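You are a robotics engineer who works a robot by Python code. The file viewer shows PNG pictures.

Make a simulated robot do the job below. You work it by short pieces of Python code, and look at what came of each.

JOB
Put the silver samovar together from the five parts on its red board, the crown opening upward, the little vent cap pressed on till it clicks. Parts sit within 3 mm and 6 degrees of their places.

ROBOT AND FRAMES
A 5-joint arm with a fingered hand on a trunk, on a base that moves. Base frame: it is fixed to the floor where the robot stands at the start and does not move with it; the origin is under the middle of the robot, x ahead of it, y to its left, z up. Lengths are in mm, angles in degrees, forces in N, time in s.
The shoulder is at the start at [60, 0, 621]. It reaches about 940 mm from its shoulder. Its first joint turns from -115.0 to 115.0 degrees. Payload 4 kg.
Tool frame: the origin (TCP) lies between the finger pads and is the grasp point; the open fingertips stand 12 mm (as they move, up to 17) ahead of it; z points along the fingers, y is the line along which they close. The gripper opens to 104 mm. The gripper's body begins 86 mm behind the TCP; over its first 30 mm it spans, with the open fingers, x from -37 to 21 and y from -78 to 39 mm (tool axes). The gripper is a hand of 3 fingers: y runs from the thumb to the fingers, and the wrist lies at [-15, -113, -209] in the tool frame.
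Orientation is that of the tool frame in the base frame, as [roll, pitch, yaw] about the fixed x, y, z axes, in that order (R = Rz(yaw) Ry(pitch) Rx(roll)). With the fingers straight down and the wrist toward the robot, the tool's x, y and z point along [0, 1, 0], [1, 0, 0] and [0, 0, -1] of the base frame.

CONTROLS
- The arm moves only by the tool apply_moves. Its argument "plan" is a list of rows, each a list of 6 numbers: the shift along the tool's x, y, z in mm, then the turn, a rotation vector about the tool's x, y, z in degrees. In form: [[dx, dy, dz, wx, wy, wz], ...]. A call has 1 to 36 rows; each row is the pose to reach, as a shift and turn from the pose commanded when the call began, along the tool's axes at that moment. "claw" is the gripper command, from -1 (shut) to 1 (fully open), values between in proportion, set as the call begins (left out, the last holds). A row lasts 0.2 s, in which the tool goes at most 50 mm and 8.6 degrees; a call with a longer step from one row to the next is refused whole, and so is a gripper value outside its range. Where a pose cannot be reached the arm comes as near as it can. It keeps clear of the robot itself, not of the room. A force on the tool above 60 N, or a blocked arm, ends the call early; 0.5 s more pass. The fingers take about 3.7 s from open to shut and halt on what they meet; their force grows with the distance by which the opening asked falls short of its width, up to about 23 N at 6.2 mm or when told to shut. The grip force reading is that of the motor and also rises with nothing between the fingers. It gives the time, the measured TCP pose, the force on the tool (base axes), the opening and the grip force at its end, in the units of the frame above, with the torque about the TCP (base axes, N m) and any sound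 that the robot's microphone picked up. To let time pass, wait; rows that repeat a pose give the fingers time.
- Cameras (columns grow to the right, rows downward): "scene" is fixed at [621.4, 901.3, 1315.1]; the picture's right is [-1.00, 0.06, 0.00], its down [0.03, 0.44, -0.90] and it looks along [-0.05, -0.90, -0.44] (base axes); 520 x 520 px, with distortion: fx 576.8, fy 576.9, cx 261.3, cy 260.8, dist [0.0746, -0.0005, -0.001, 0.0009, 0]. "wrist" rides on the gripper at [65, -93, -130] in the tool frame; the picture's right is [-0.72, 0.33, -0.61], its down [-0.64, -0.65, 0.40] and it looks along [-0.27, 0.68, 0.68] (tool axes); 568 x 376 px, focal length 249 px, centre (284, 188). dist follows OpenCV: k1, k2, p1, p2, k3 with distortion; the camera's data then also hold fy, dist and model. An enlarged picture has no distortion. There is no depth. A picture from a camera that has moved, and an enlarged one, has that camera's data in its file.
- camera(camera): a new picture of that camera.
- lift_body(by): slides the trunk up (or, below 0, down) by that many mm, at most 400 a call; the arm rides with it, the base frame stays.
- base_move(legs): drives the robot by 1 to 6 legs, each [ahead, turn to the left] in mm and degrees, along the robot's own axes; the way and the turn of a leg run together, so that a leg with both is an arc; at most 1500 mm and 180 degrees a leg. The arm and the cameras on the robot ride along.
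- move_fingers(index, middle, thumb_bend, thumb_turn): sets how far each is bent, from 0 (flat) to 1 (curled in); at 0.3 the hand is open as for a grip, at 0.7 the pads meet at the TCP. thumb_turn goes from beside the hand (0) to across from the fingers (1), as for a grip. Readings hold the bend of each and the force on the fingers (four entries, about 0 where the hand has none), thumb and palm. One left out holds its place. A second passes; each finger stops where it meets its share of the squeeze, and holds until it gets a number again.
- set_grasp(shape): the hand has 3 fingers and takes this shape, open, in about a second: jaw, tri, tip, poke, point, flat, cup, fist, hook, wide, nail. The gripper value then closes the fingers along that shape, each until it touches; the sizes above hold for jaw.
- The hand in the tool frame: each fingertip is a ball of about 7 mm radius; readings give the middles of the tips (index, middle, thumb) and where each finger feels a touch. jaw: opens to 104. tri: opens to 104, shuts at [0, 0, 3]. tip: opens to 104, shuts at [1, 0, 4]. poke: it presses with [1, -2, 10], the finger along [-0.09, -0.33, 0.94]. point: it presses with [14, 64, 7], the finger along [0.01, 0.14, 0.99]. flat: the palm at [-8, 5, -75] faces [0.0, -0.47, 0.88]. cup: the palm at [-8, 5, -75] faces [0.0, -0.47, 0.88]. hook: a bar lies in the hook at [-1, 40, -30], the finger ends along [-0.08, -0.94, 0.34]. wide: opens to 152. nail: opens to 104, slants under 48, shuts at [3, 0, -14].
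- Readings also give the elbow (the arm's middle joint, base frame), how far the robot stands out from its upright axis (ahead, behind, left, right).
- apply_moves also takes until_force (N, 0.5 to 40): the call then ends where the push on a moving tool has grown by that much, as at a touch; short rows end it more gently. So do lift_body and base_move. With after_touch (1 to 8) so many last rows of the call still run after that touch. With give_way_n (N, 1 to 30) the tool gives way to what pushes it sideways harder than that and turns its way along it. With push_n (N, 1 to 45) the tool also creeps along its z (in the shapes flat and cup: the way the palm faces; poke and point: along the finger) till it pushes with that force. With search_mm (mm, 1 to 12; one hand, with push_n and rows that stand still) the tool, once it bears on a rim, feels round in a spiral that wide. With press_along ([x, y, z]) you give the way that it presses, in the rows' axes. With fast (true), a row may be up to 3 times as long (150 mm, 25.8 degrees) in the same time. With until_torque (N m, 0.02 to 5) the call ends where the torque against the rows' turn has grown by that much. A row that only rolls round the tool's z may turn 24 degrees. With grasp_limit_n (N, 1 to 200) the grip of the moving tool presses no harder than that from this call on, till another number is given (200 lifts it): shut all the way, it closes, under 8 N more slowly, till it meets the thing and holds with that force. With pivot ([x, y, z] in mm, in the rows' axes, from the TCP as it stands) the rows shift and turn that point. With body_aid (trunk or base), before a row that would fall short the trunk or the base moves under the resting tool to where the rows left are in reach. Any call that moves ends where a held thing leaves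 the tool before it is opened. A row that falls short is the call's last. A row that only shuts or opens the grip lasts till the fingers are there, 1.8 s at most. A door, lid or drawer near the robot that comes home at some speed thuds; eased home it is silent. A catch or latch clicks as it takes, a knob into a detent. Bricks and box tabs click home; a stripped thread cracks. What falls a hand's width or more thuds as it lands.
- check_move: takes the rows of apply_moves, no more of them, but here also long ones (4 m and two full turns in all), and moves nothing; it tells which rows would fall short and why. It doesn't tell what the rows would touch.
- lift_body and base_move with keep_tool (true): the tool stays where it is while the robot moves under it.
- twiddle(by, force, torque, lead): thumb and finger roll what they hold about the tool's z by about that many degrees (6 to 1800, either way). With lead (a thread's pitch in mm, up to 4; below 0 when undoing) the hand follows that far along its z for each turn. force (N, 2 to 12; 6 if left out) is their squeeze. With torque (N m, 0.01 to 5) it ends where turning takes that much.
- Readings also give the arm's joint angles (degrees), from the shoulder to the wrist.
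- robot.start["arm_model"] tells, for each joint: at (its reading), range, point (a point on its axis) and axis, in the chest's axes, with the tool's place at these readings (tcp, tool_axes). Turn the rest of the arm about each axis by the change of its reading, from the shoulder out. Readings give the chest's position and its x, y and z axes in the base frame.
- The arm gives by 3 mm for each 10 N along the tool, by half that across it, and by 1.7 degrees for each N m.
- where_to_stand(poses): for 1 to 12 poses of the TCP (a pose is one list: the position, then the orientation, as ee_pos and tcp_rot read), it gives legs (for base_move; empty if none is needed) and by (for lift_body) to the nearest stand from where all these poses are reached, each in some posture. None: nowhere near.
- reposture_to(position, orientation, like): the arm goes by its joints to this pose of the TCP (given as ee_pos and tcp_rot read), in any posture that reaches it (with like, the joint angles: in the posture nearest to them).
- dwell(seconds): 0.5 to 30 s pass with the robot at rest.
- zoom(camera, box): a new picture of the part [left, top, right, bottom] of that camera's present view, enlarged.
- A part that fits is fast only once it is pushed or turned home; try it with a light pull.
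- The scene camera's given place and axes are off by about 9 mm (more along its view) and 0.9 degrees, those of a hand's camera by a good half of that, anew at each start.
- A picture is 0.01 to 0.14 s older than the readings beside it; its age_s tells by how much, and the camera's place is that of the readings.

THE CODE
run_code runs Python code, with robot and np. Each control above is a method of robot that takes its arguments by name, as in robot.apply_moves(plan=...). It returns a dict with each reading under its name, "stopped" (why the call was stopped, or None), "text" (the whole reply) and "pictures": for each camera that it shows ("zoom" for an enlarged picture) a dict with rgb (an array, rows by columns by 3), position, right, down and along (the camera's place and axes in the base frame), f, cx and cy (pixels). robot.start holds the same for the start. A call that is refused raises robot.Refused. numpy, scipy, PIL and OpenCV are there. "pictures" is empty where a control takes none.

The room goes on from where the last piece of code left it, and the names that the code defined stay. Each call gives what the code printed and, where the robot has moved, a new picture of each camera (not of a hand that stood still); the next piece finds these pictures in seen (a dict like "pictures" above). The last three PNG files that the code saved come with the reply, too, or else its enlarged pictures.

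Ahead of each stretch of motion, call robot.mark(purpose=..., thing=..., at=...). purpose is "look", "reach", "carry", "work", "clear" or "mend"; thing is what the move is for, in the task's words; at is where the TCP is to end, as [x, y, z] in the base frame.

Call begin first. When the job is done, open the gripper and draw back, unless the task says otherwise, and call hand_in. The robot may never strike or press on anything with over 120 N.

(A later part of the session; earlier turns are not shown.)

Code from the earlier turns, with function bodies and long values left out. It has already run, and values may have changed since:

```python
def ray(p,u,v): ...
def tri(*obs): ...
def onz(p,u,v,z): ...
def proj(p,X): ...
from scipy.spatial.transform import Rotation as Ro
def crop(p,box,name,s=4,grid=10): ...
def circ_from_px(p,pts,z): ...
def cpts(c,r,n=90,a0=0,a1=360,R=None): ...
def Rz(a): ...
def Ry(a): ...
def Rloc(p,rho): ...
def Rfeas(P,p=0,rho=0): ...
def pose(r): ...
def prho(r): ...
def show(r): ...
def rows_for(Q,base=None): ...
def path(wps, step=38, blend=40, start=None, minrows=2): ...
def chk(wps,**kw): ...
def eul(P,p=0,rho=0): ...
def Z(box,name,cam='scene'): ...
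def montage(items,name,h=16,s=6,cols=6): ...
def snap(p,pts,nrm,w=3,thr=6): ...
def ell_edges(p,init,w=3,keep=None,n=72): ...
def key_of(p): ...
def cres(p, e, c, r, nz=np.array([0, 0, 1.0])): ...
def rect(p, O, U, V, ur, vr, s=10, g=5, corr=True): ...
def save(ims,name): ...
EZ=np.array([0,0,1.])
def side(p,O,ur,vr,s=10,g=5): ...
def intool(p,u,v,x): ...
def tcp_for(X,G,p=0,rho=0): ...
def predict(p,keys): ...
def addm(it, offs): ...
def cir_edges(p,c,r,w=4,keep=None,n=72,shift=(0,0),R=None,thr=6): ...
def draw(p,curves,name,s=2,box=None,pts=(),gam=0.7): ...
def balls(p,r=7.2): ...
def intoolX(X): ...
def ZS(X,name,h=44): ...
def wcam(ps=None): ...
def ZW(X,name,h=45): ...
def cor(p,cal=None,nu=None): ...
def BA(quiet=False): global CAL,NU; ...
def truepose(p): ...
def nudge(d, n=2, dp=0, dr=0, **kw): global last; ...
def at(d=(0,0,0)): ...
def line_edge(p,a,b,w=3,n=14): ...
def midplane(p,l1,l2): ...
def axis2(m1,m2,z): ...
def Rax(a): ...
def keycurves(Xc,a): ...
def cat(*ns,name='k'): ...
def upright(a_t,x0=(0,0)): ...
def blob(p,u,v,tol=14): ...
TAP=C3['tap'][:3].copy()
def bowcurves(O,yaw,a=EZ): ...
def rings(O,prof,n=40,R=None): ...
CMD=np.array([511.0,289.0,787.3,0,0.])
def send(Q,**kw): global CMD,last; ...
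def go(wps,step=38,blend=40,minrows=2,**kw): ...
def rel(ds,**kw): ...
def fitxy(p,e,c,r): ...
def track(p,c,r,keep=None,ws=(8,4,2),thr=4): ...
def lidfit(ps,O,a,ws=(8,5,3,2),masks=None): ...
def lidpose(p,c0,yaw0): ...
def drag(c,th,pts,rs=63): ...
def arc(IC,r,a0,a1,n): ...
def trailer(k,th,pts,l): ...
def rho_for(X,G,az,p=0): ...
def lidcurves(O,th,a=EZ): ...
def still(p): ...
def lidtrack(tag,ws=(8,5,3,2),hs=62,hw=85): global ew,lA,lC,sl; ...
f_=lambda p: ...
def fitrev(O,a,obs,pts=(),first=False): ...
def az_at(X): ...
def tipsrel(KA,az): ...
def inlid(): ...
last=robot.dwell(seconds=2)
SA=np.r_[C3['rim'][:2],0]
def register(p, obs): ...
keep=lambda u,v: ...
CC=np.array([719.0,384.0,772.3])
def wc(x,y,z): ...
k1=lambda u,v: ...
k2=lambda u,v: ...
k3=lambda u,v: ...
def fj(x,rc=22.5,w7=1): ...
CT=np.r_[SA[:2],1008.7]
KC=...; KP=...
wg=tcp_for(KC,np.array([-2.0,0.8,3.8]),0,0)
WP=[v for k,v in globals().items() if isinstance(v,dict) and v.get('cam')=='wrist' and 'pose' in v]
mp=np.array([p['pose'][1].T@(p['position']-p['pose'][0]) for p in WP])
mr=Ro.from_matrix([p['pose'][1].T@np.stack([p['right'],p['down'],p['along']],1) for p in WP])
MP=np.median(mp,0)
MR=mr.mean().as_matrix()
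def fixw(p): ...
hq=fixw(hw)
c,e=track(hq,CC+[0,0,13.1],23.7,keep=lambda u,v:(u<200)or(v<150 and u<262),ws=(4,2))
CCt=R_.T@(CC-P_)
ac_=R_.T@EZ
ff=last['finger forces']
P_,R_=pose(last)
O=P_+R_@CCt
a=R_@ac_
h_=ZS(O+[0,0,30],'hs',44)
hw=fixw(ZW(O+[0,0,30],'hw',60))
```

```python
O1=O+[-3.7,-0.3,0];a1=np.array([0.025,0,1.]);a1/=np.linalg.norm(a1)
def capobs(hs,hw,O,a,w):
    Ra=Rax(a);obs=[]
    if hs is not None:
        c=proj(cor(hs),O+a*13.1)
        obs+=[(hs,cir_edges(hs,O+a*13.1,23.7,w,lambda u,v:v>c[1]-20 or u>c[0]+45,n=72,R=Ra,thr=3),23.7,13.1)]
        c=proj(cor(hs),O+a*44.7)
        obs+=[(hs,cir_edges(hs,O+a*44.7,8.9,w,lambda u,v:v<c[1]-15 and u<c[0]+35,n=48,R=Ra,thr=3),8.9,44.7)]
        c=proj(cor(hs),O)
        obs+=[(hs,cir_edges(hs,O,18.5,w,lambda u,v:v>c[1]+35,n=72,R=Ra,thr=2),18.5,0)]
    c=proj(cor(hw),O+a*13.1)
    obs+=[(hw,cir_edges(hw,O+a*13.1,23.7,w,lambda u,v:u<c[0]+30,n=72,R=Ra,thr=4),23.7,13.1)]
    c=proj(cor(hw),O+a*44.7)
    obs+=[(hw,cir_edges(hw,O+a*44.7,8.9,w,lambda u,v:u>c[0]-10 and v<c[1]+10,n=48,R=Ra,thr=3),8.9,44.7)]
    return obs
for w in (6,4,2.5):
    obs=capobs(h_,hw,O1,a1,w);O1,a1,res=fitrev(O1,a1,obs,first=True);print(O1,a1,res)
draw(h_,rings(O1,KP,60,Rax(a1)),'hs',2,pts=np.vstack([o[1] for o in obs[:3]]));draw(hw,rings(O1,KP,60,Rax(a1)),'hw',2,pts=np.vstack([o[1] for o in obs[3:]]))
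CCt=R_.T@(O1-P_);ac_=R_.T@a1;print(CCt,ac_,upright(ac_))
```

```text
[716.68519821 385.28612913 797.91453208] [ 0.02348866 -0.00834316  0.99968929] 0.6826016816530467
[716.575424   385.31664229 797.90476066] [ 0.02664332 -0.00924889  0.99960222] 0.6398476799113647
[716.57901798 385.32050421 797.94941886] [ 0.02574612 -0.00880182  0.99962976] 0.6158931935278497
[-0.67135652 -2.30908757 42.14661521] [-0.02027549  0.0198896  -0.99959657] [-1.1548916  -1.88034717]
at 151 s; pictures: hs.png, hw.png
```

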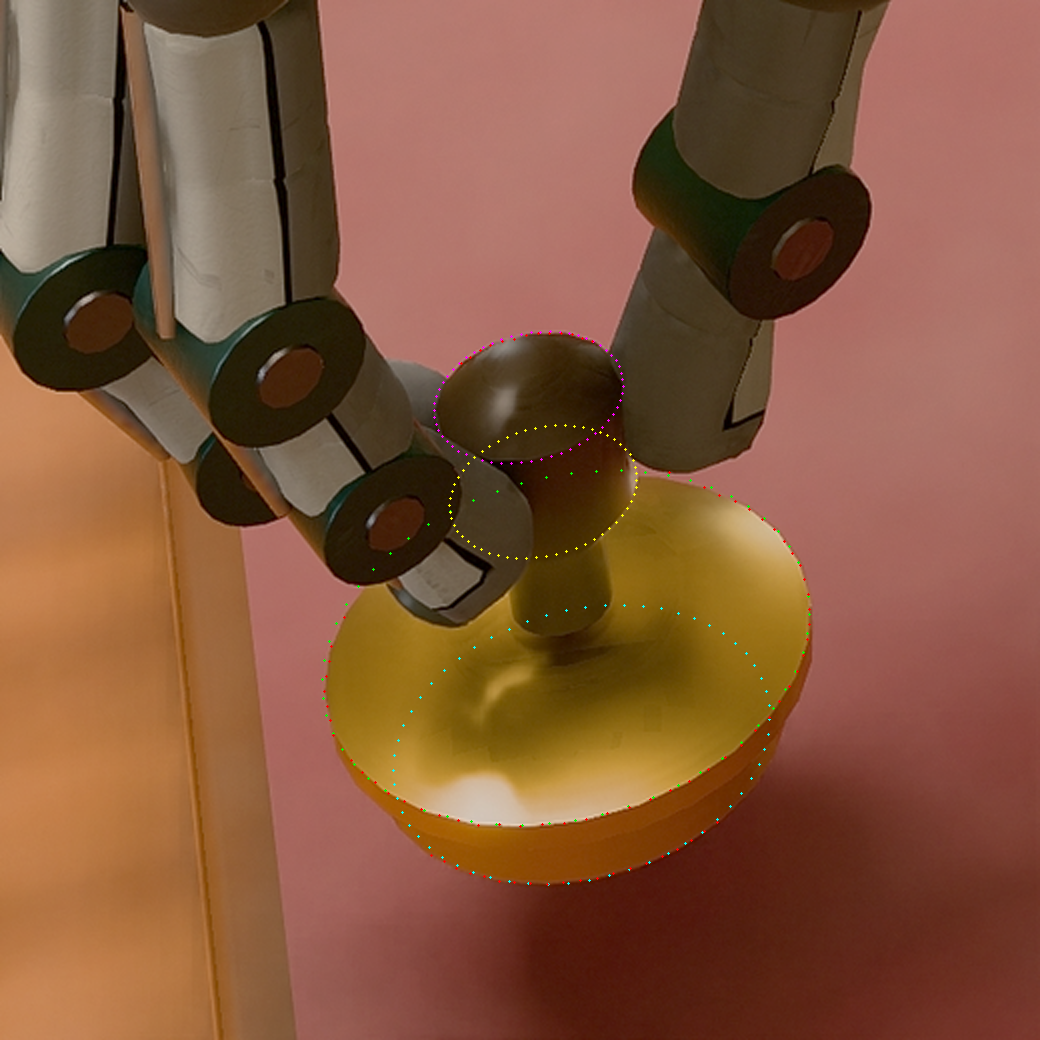

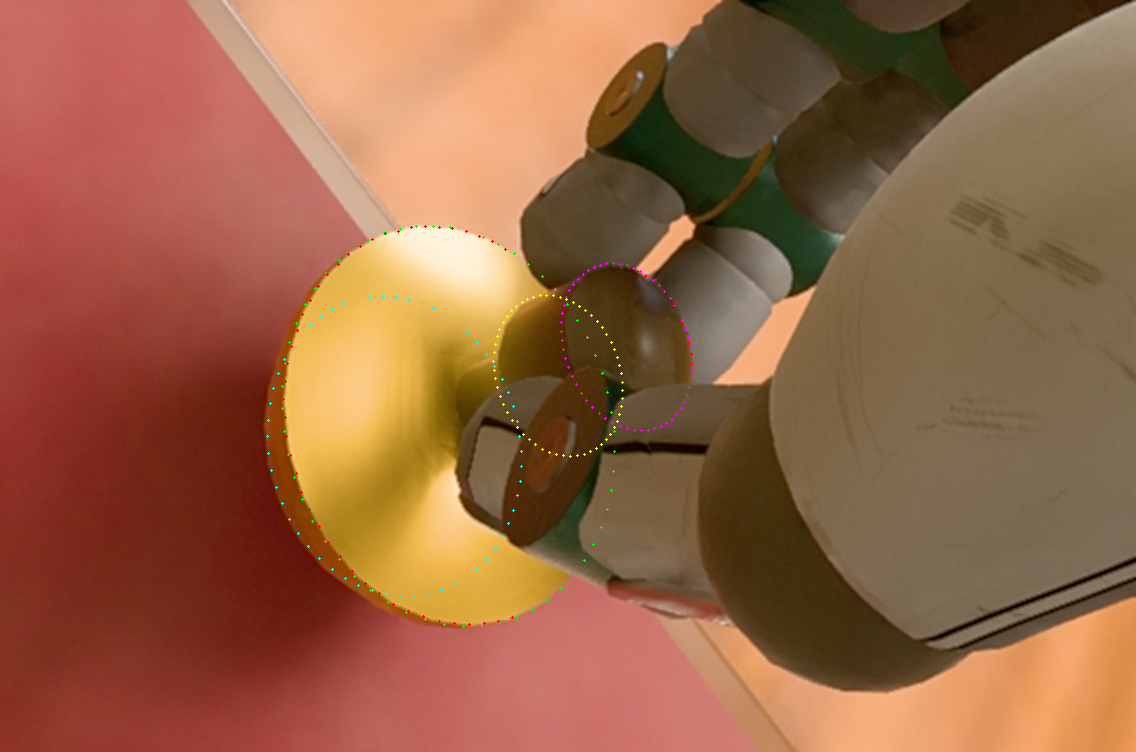

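```python
pr_=upright(ac_)
def wc(x,y,z):return tcp_for([x,y,z],CCt,*pr_)
wps=[wc(715,376,880),wc(703,175,1085),wc(SA[0],SA[1],1085),wc(SA[0],SA[1],1047)]
chk(wps)
robot.mark(purpose='carry',thing='chimney cap',at=[float(x) for x in wc(SA[0],SA[1],1028.9)[:3]])
go(wps,step=34,blend=70)
P_,R_=pose(last);O=P_+R_@CCt;a=R_@ac_
h_=ZS(O+[0,0,10],'hs',44);hw=fixw(ZW(O+[0,0,5],'hw',72))
CH=np.vstack(rings(CT,[(45.5,45),(24.5,20),(23.3,28.5),(21,30.2)],90))
draw(h_,rings(O,KP,60,Rax(a))+[CH],'hs',2);draw(hw,rings(O,KP,60,Rax(a))+[CH],'hw',2,gam=1)
print(O,a)
```

```text
16 every row is in reach
{'stopped': None, 't': 155.4, 'ee_pos': [697.8, 53.1, 1089.8], 'tcp_rot': [178.8, 1.0, 94.6], 'force': [-0.3, 0.5, -0.9], 'wrist_torque': [0.02, 0.02, -0.01], 'opening': 10.1, 'grasp_force': 7.5, 'bend': [0.67, 0.67, 0.66, 1.0], 'finger forces': [3.1, 3.3, 0.1, 0.0, 6.0, 0.1], 'fingertips': [[5.5, 12.0, 3.3], [-11.0, 11.6, 3.7], [1.4, -14.4, 3.7]], 'joint angles': [-3.4, 22.7, 0.0, 76.6, 0.0, 42.5, -1.5], 'chest position': [0.9, 0.6, 1019.3]}
['touch: [[3.7, 6.7, 4.4], [-8.3, 6.6, 4.0], [-1.7, -9.3, 3.1]]', "joints allow a turn about the tool's z of: [0.0, 0.0]"]
miss [-0.1  0.7  0.6 -0.1  0.4]
[ 696.49154378   51.58267898 1047.63241223] [-0.00081891 -0.00289861  0.99999546]
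at 155 s; pictures: scene, wrist, hs.png, hw.png
```

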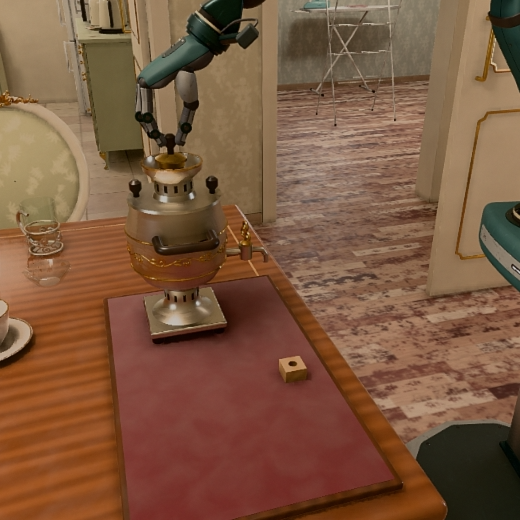

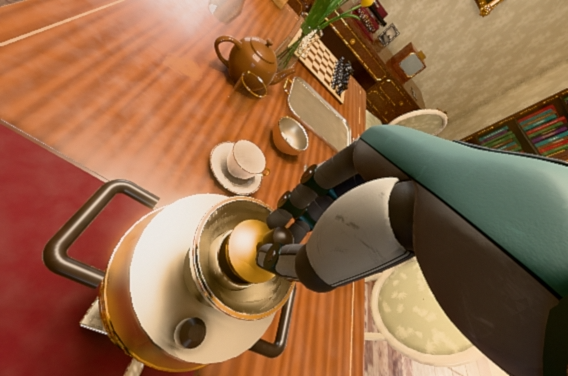

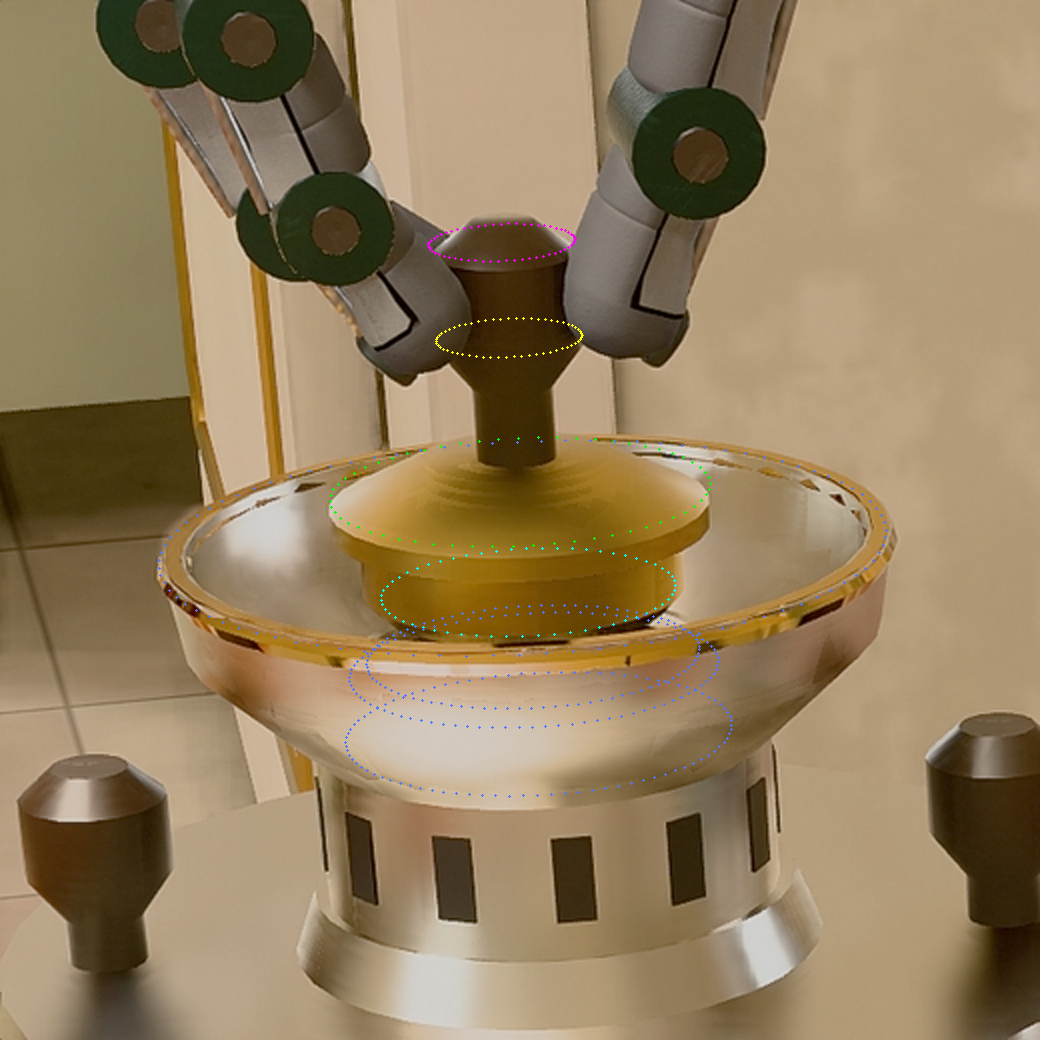

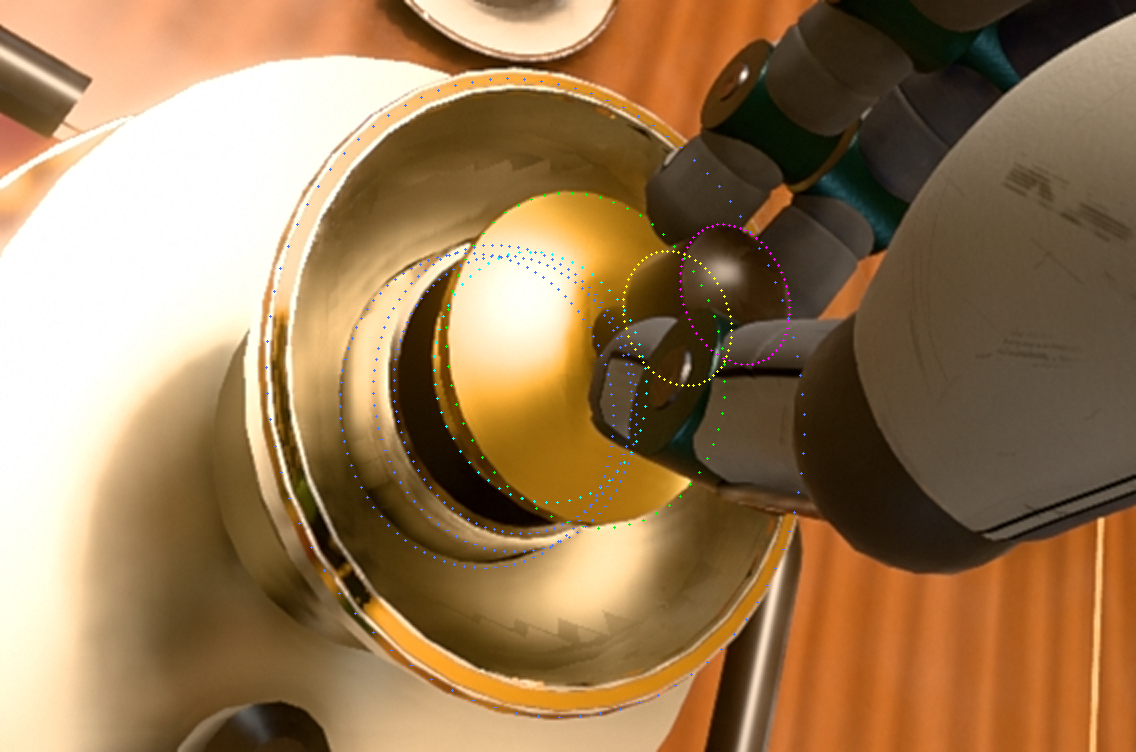

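```python
robot.mark(purpose='carry',thing='chimney cap',at=at((-0.2,-0.4,-18.5)))
rel([(-0.2,-0.4,-z) for z in (2.5,5,7,9,11,13,15,16.5,17.7,18.6,19.3)],until_force=3)
P_,R_=pose(last);O=P_+R_@CCt;a=R_@ac_
KT=np.r_[SA[:2],1028.9]
h_=ZS(O+[0,0,20],'hs',44);hw=fixw(ZW(O+[0,0,15],'hw',72))
draw(h_,rings(KT,KP,60)+[CH],'hs',2);draw(hw,rings(KT,KP,60)+[CH],'hw',2,gam=1)
print(O,a)
```

```text
{'stopped': "stopped in row 11: the force on the tool changed by as much as was asked; the commanded pose now lies on the row's line, as far along as the tool got", 't': 158.2, 'ee_pos': [696.9, 52.8, 1072.6], 'tcp_rot': [178.8, 1.0, 94.6], 'force': [0.3, 0.0, 1.2], 'wrist_torque': [-0.01, -0.02, 0.02], 'opening': 10.6, 'grasp_force': 9.4, 'bend': [0.67, 0.67, 0.65, 1.0], 'finger forces': [4.4, 4.7, 0.0, 0.0, 8.1, 0.1], 'fingertips': [[5.5, 12.0, 3.3], [-11.0, 11.6, 3.7], [0.5, -12.5, 3.9]], 'joint angles': [-3.4, 23.0, 0.0, 78.9, 0.0, 39.9, -1.6], 'chest position': [0.7, 0.6, 1019.3]}
['touch: [[3.7, 6.9, 2.9], [-9.2, 6.7, 3.6], [-0.8, -7.6, 2.7]]', "joints allow a turn about the tool's z of: [0.0, 0.0]", "stopped in row 11: the force on the tool changed by as much as was asked; the commanded pose now lies on the row's line, as far along as the tool got"]
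miss [-0.8  0.6  2.5 -0.   0.3]
[ 695.59154378   51.28267898 1030.43241223] [-0.00081891 -0.00289861  0.99999546]
at 158 s; pictures: scene, wrist, hs.png, hw.png
```

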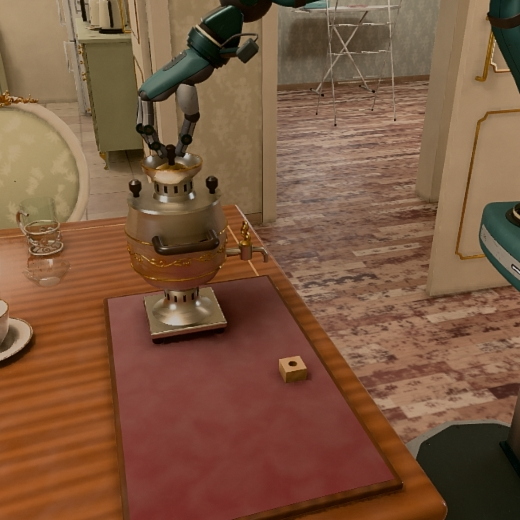

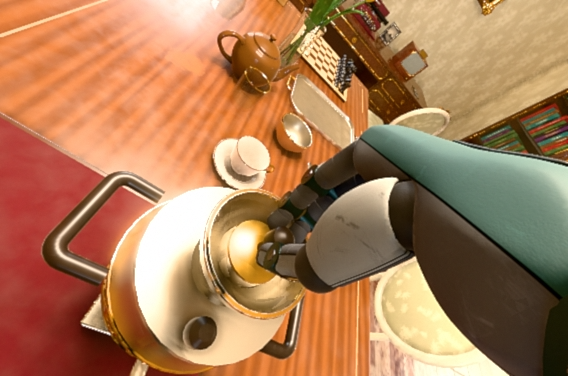

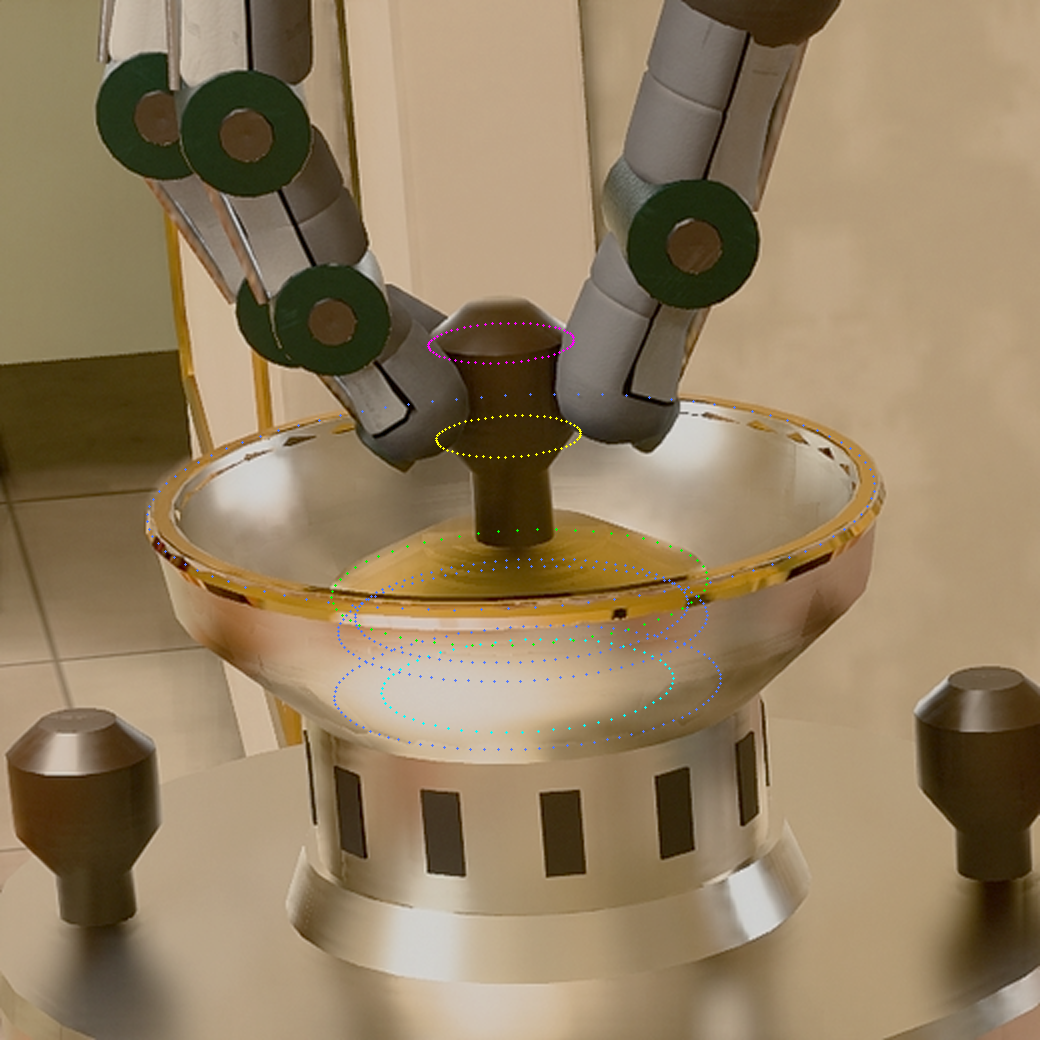

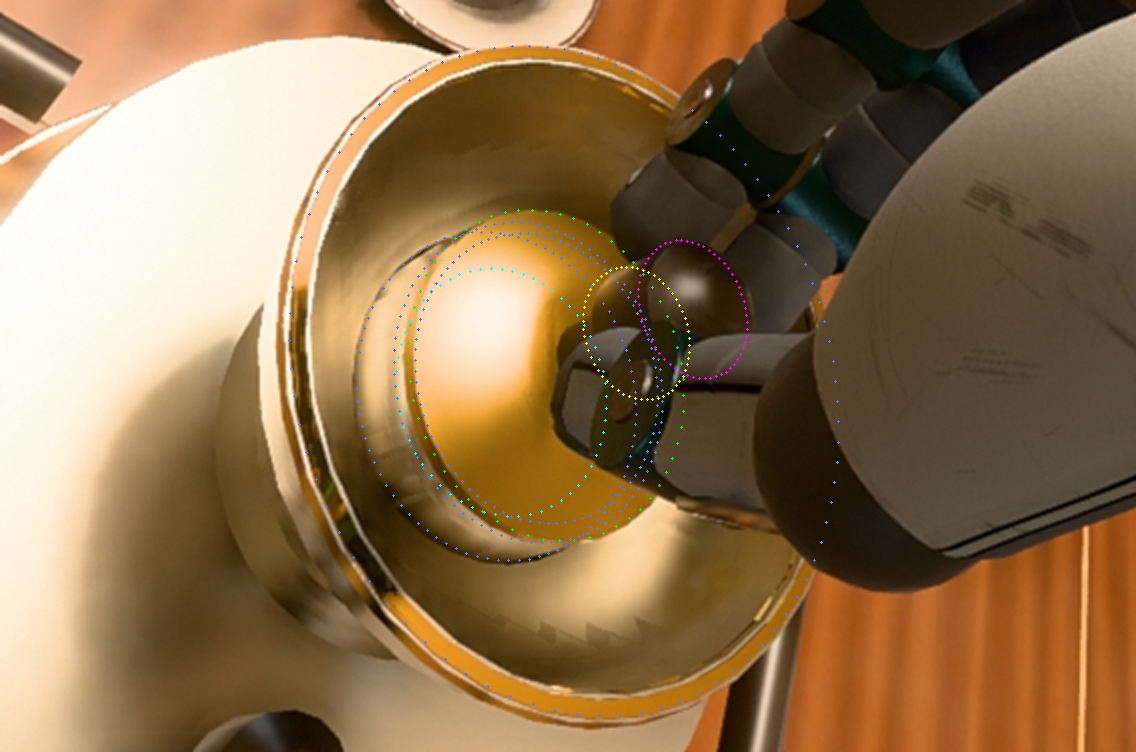

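```python
W=[555,-85,1140,0,0]
robot.mark(purpose='clear',thing='chimney cap',at=[555.,-85.,1140.])
Q0=[CMD+np.r_[d,0,0] for d in [(0,0,0.2),(0,0,0.4),(0,0,0.8)]]
Q=np.vstack([Q0,path([CMD+[0,0,55,0,0],W],step=30,blend=25,start=Q0[-1])])
print(len(Q),robot.check_move(plan=rows_for(Q))['text'].split('\n')[0])
send(Q,claw=1.0)
f1=ZS(np.r_[SA[:2],1030],'f1',52);f2=fixw(ZW(np.r_[SA[:2],1025],'f2',62))
LF=np.r_[695.9,49.7,1000.7]
cur=[np.vstack(rings(KT+[0,0,0.8],KP[:1]+KP[2:],60)),np.vstack(rings(CT,[(29,0),(45.5,45)],90)),np.vstack(rings(np.r_[SA[:2],1000.7],[(71.7,0),(71.7,-4)],120))]
draw(f1,cur,'f1',2);draw(f2,cur,'f2',2,gam=1)
```

```text
14 every row is in reach
{'stopped': None, 't': 163.3, 'ee_pos': [553.6, -85.3, 1139.0], 'tcp_rot': [-179.9, 0.4, 78.9], 'force': [0.0, -0.4, 0.3], 'wrist_torque': [0.04, -0.02, 0.01], 'opening': 103.0, 'grasp_force': 0.0, 'bend': [0.31, 0.3, 0.3, 0.97], 'finger forces': [0.1, 0.0, 0.0, 0.1, 0.0, 0.0], 'fingertips': [[5.7, 56.2, 3.3], [-10.7, 59.3, 3.9], [0.2, -59.1, 1.7]], 'joint angles': [11.5, -1.1, 0.0, 98.6, 0.0, 45.5, -0.4], 'chest position': [0.7, 0.5, 1019.3]}
["joints allow a turn about the tool's z of: [0.0, 0.0]"]
miss [-1.4 -0.3 -1.   0.1 -0.5]
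at 163 s; pictures: scene, wrist, f1.png, f2.png
```

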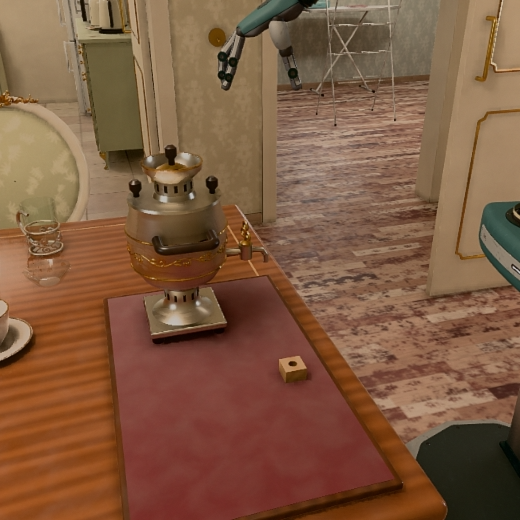

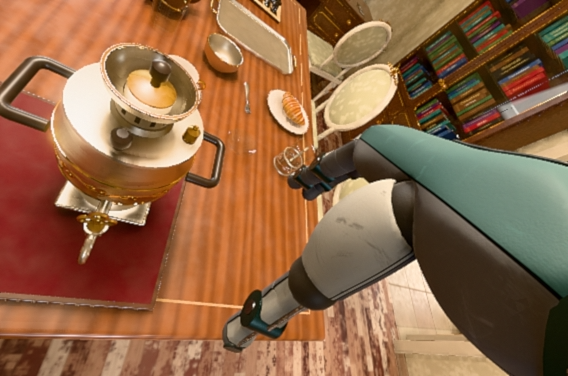

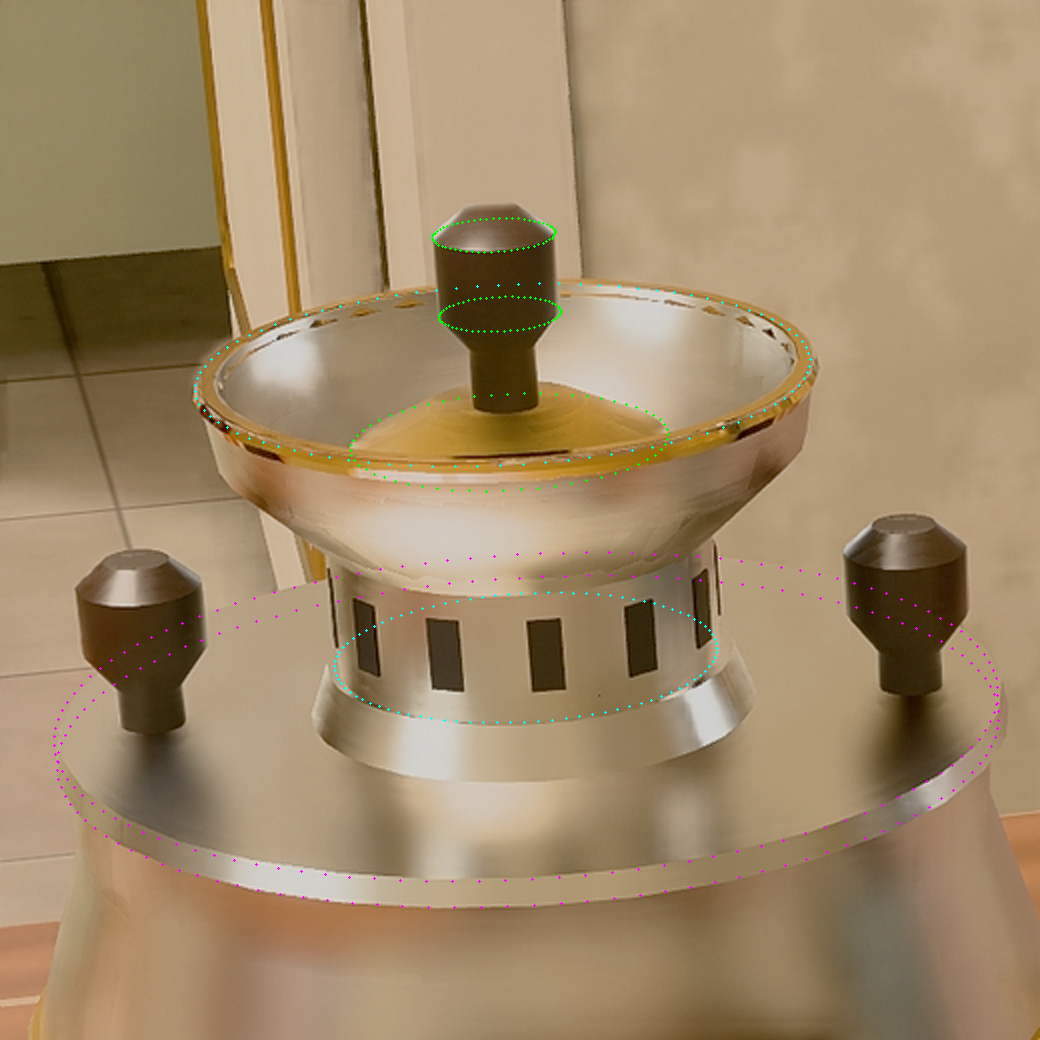

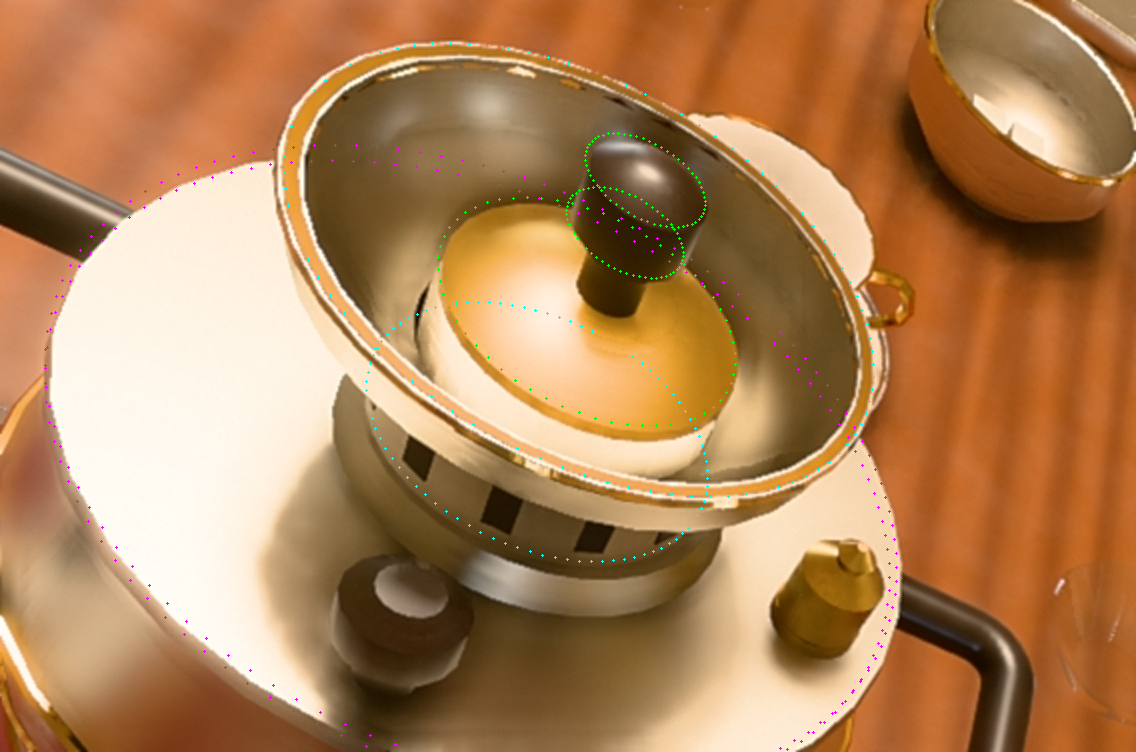

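```python
k1_=ZS(TAP+[0,0,15],'k1',30);k2_=ZW(TAP+[0,0,15],'k2',34);k3_=ZW(np.array([699.,-6,1015]),'k3',31)
cat('k1','k2','k3',name='keys')
now=robot.camera(camera='scene')['pictures']['scene']['rgb'];st=robot.start['pictures']['scene']['rgb']
d=np.clip(np.abs(now.astype(int)-st.astype(int))*4,0,255).astype(np.uint8)
save([st,now,d],'diff')
fa=ZS(np.r_[SA[0]-25,SA[1],930],'all',112)
```

```text
at 163 s; pictures: keys.png, diff.png, all.png
```

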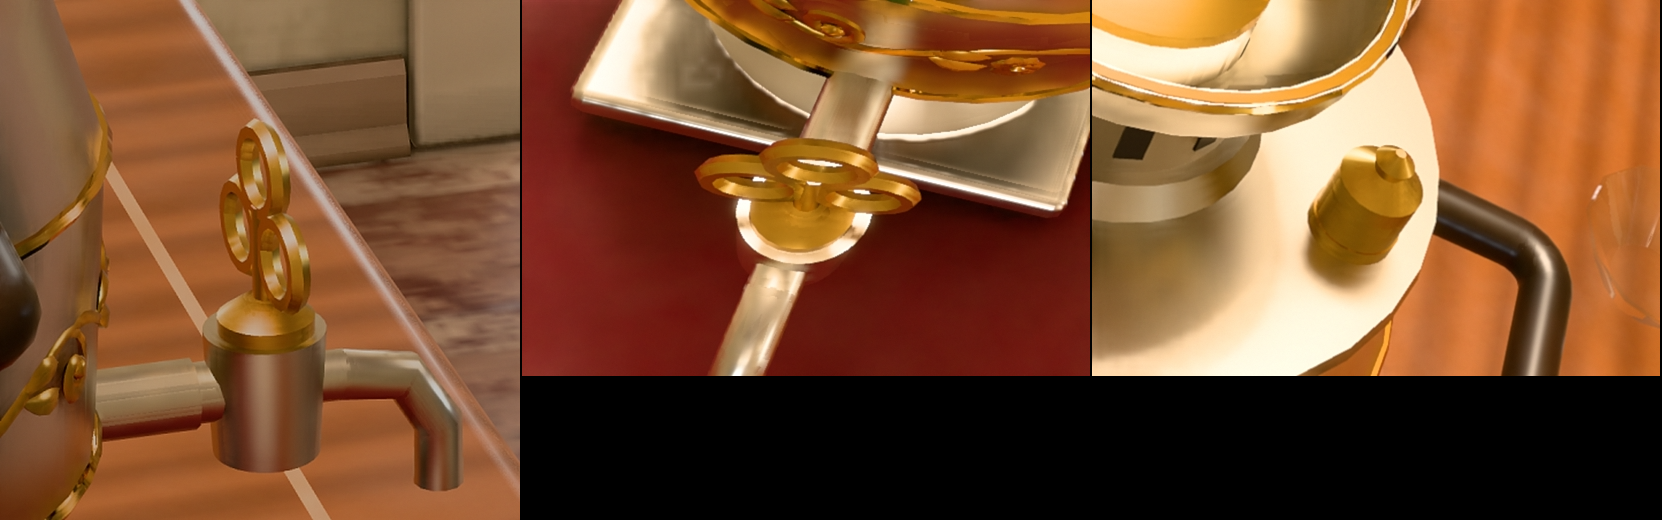

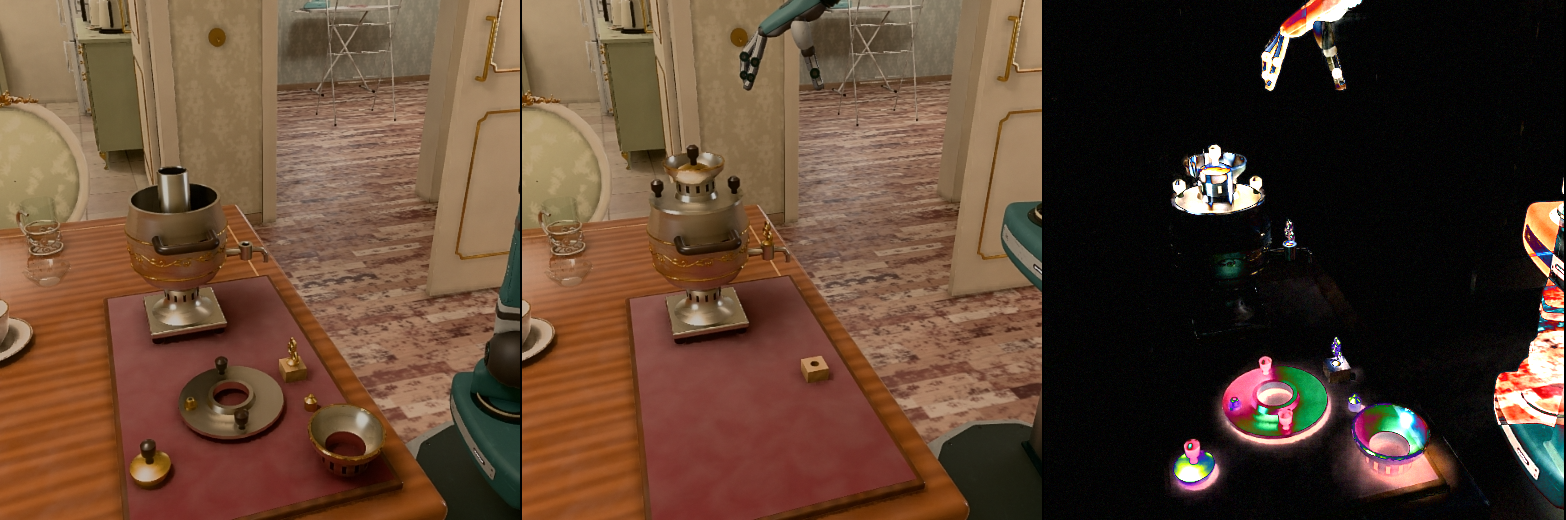

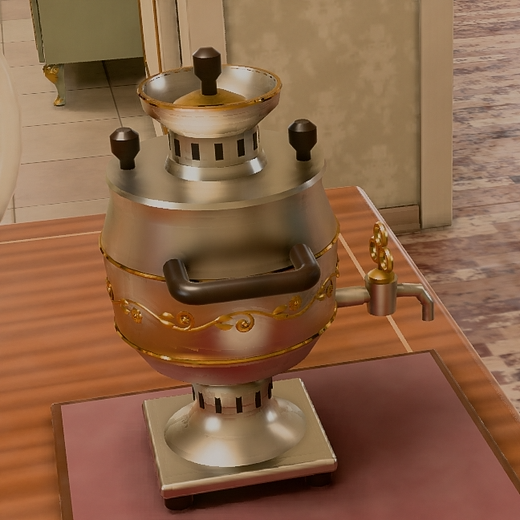

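Request:
hand_in()

```text
Handed in.
```

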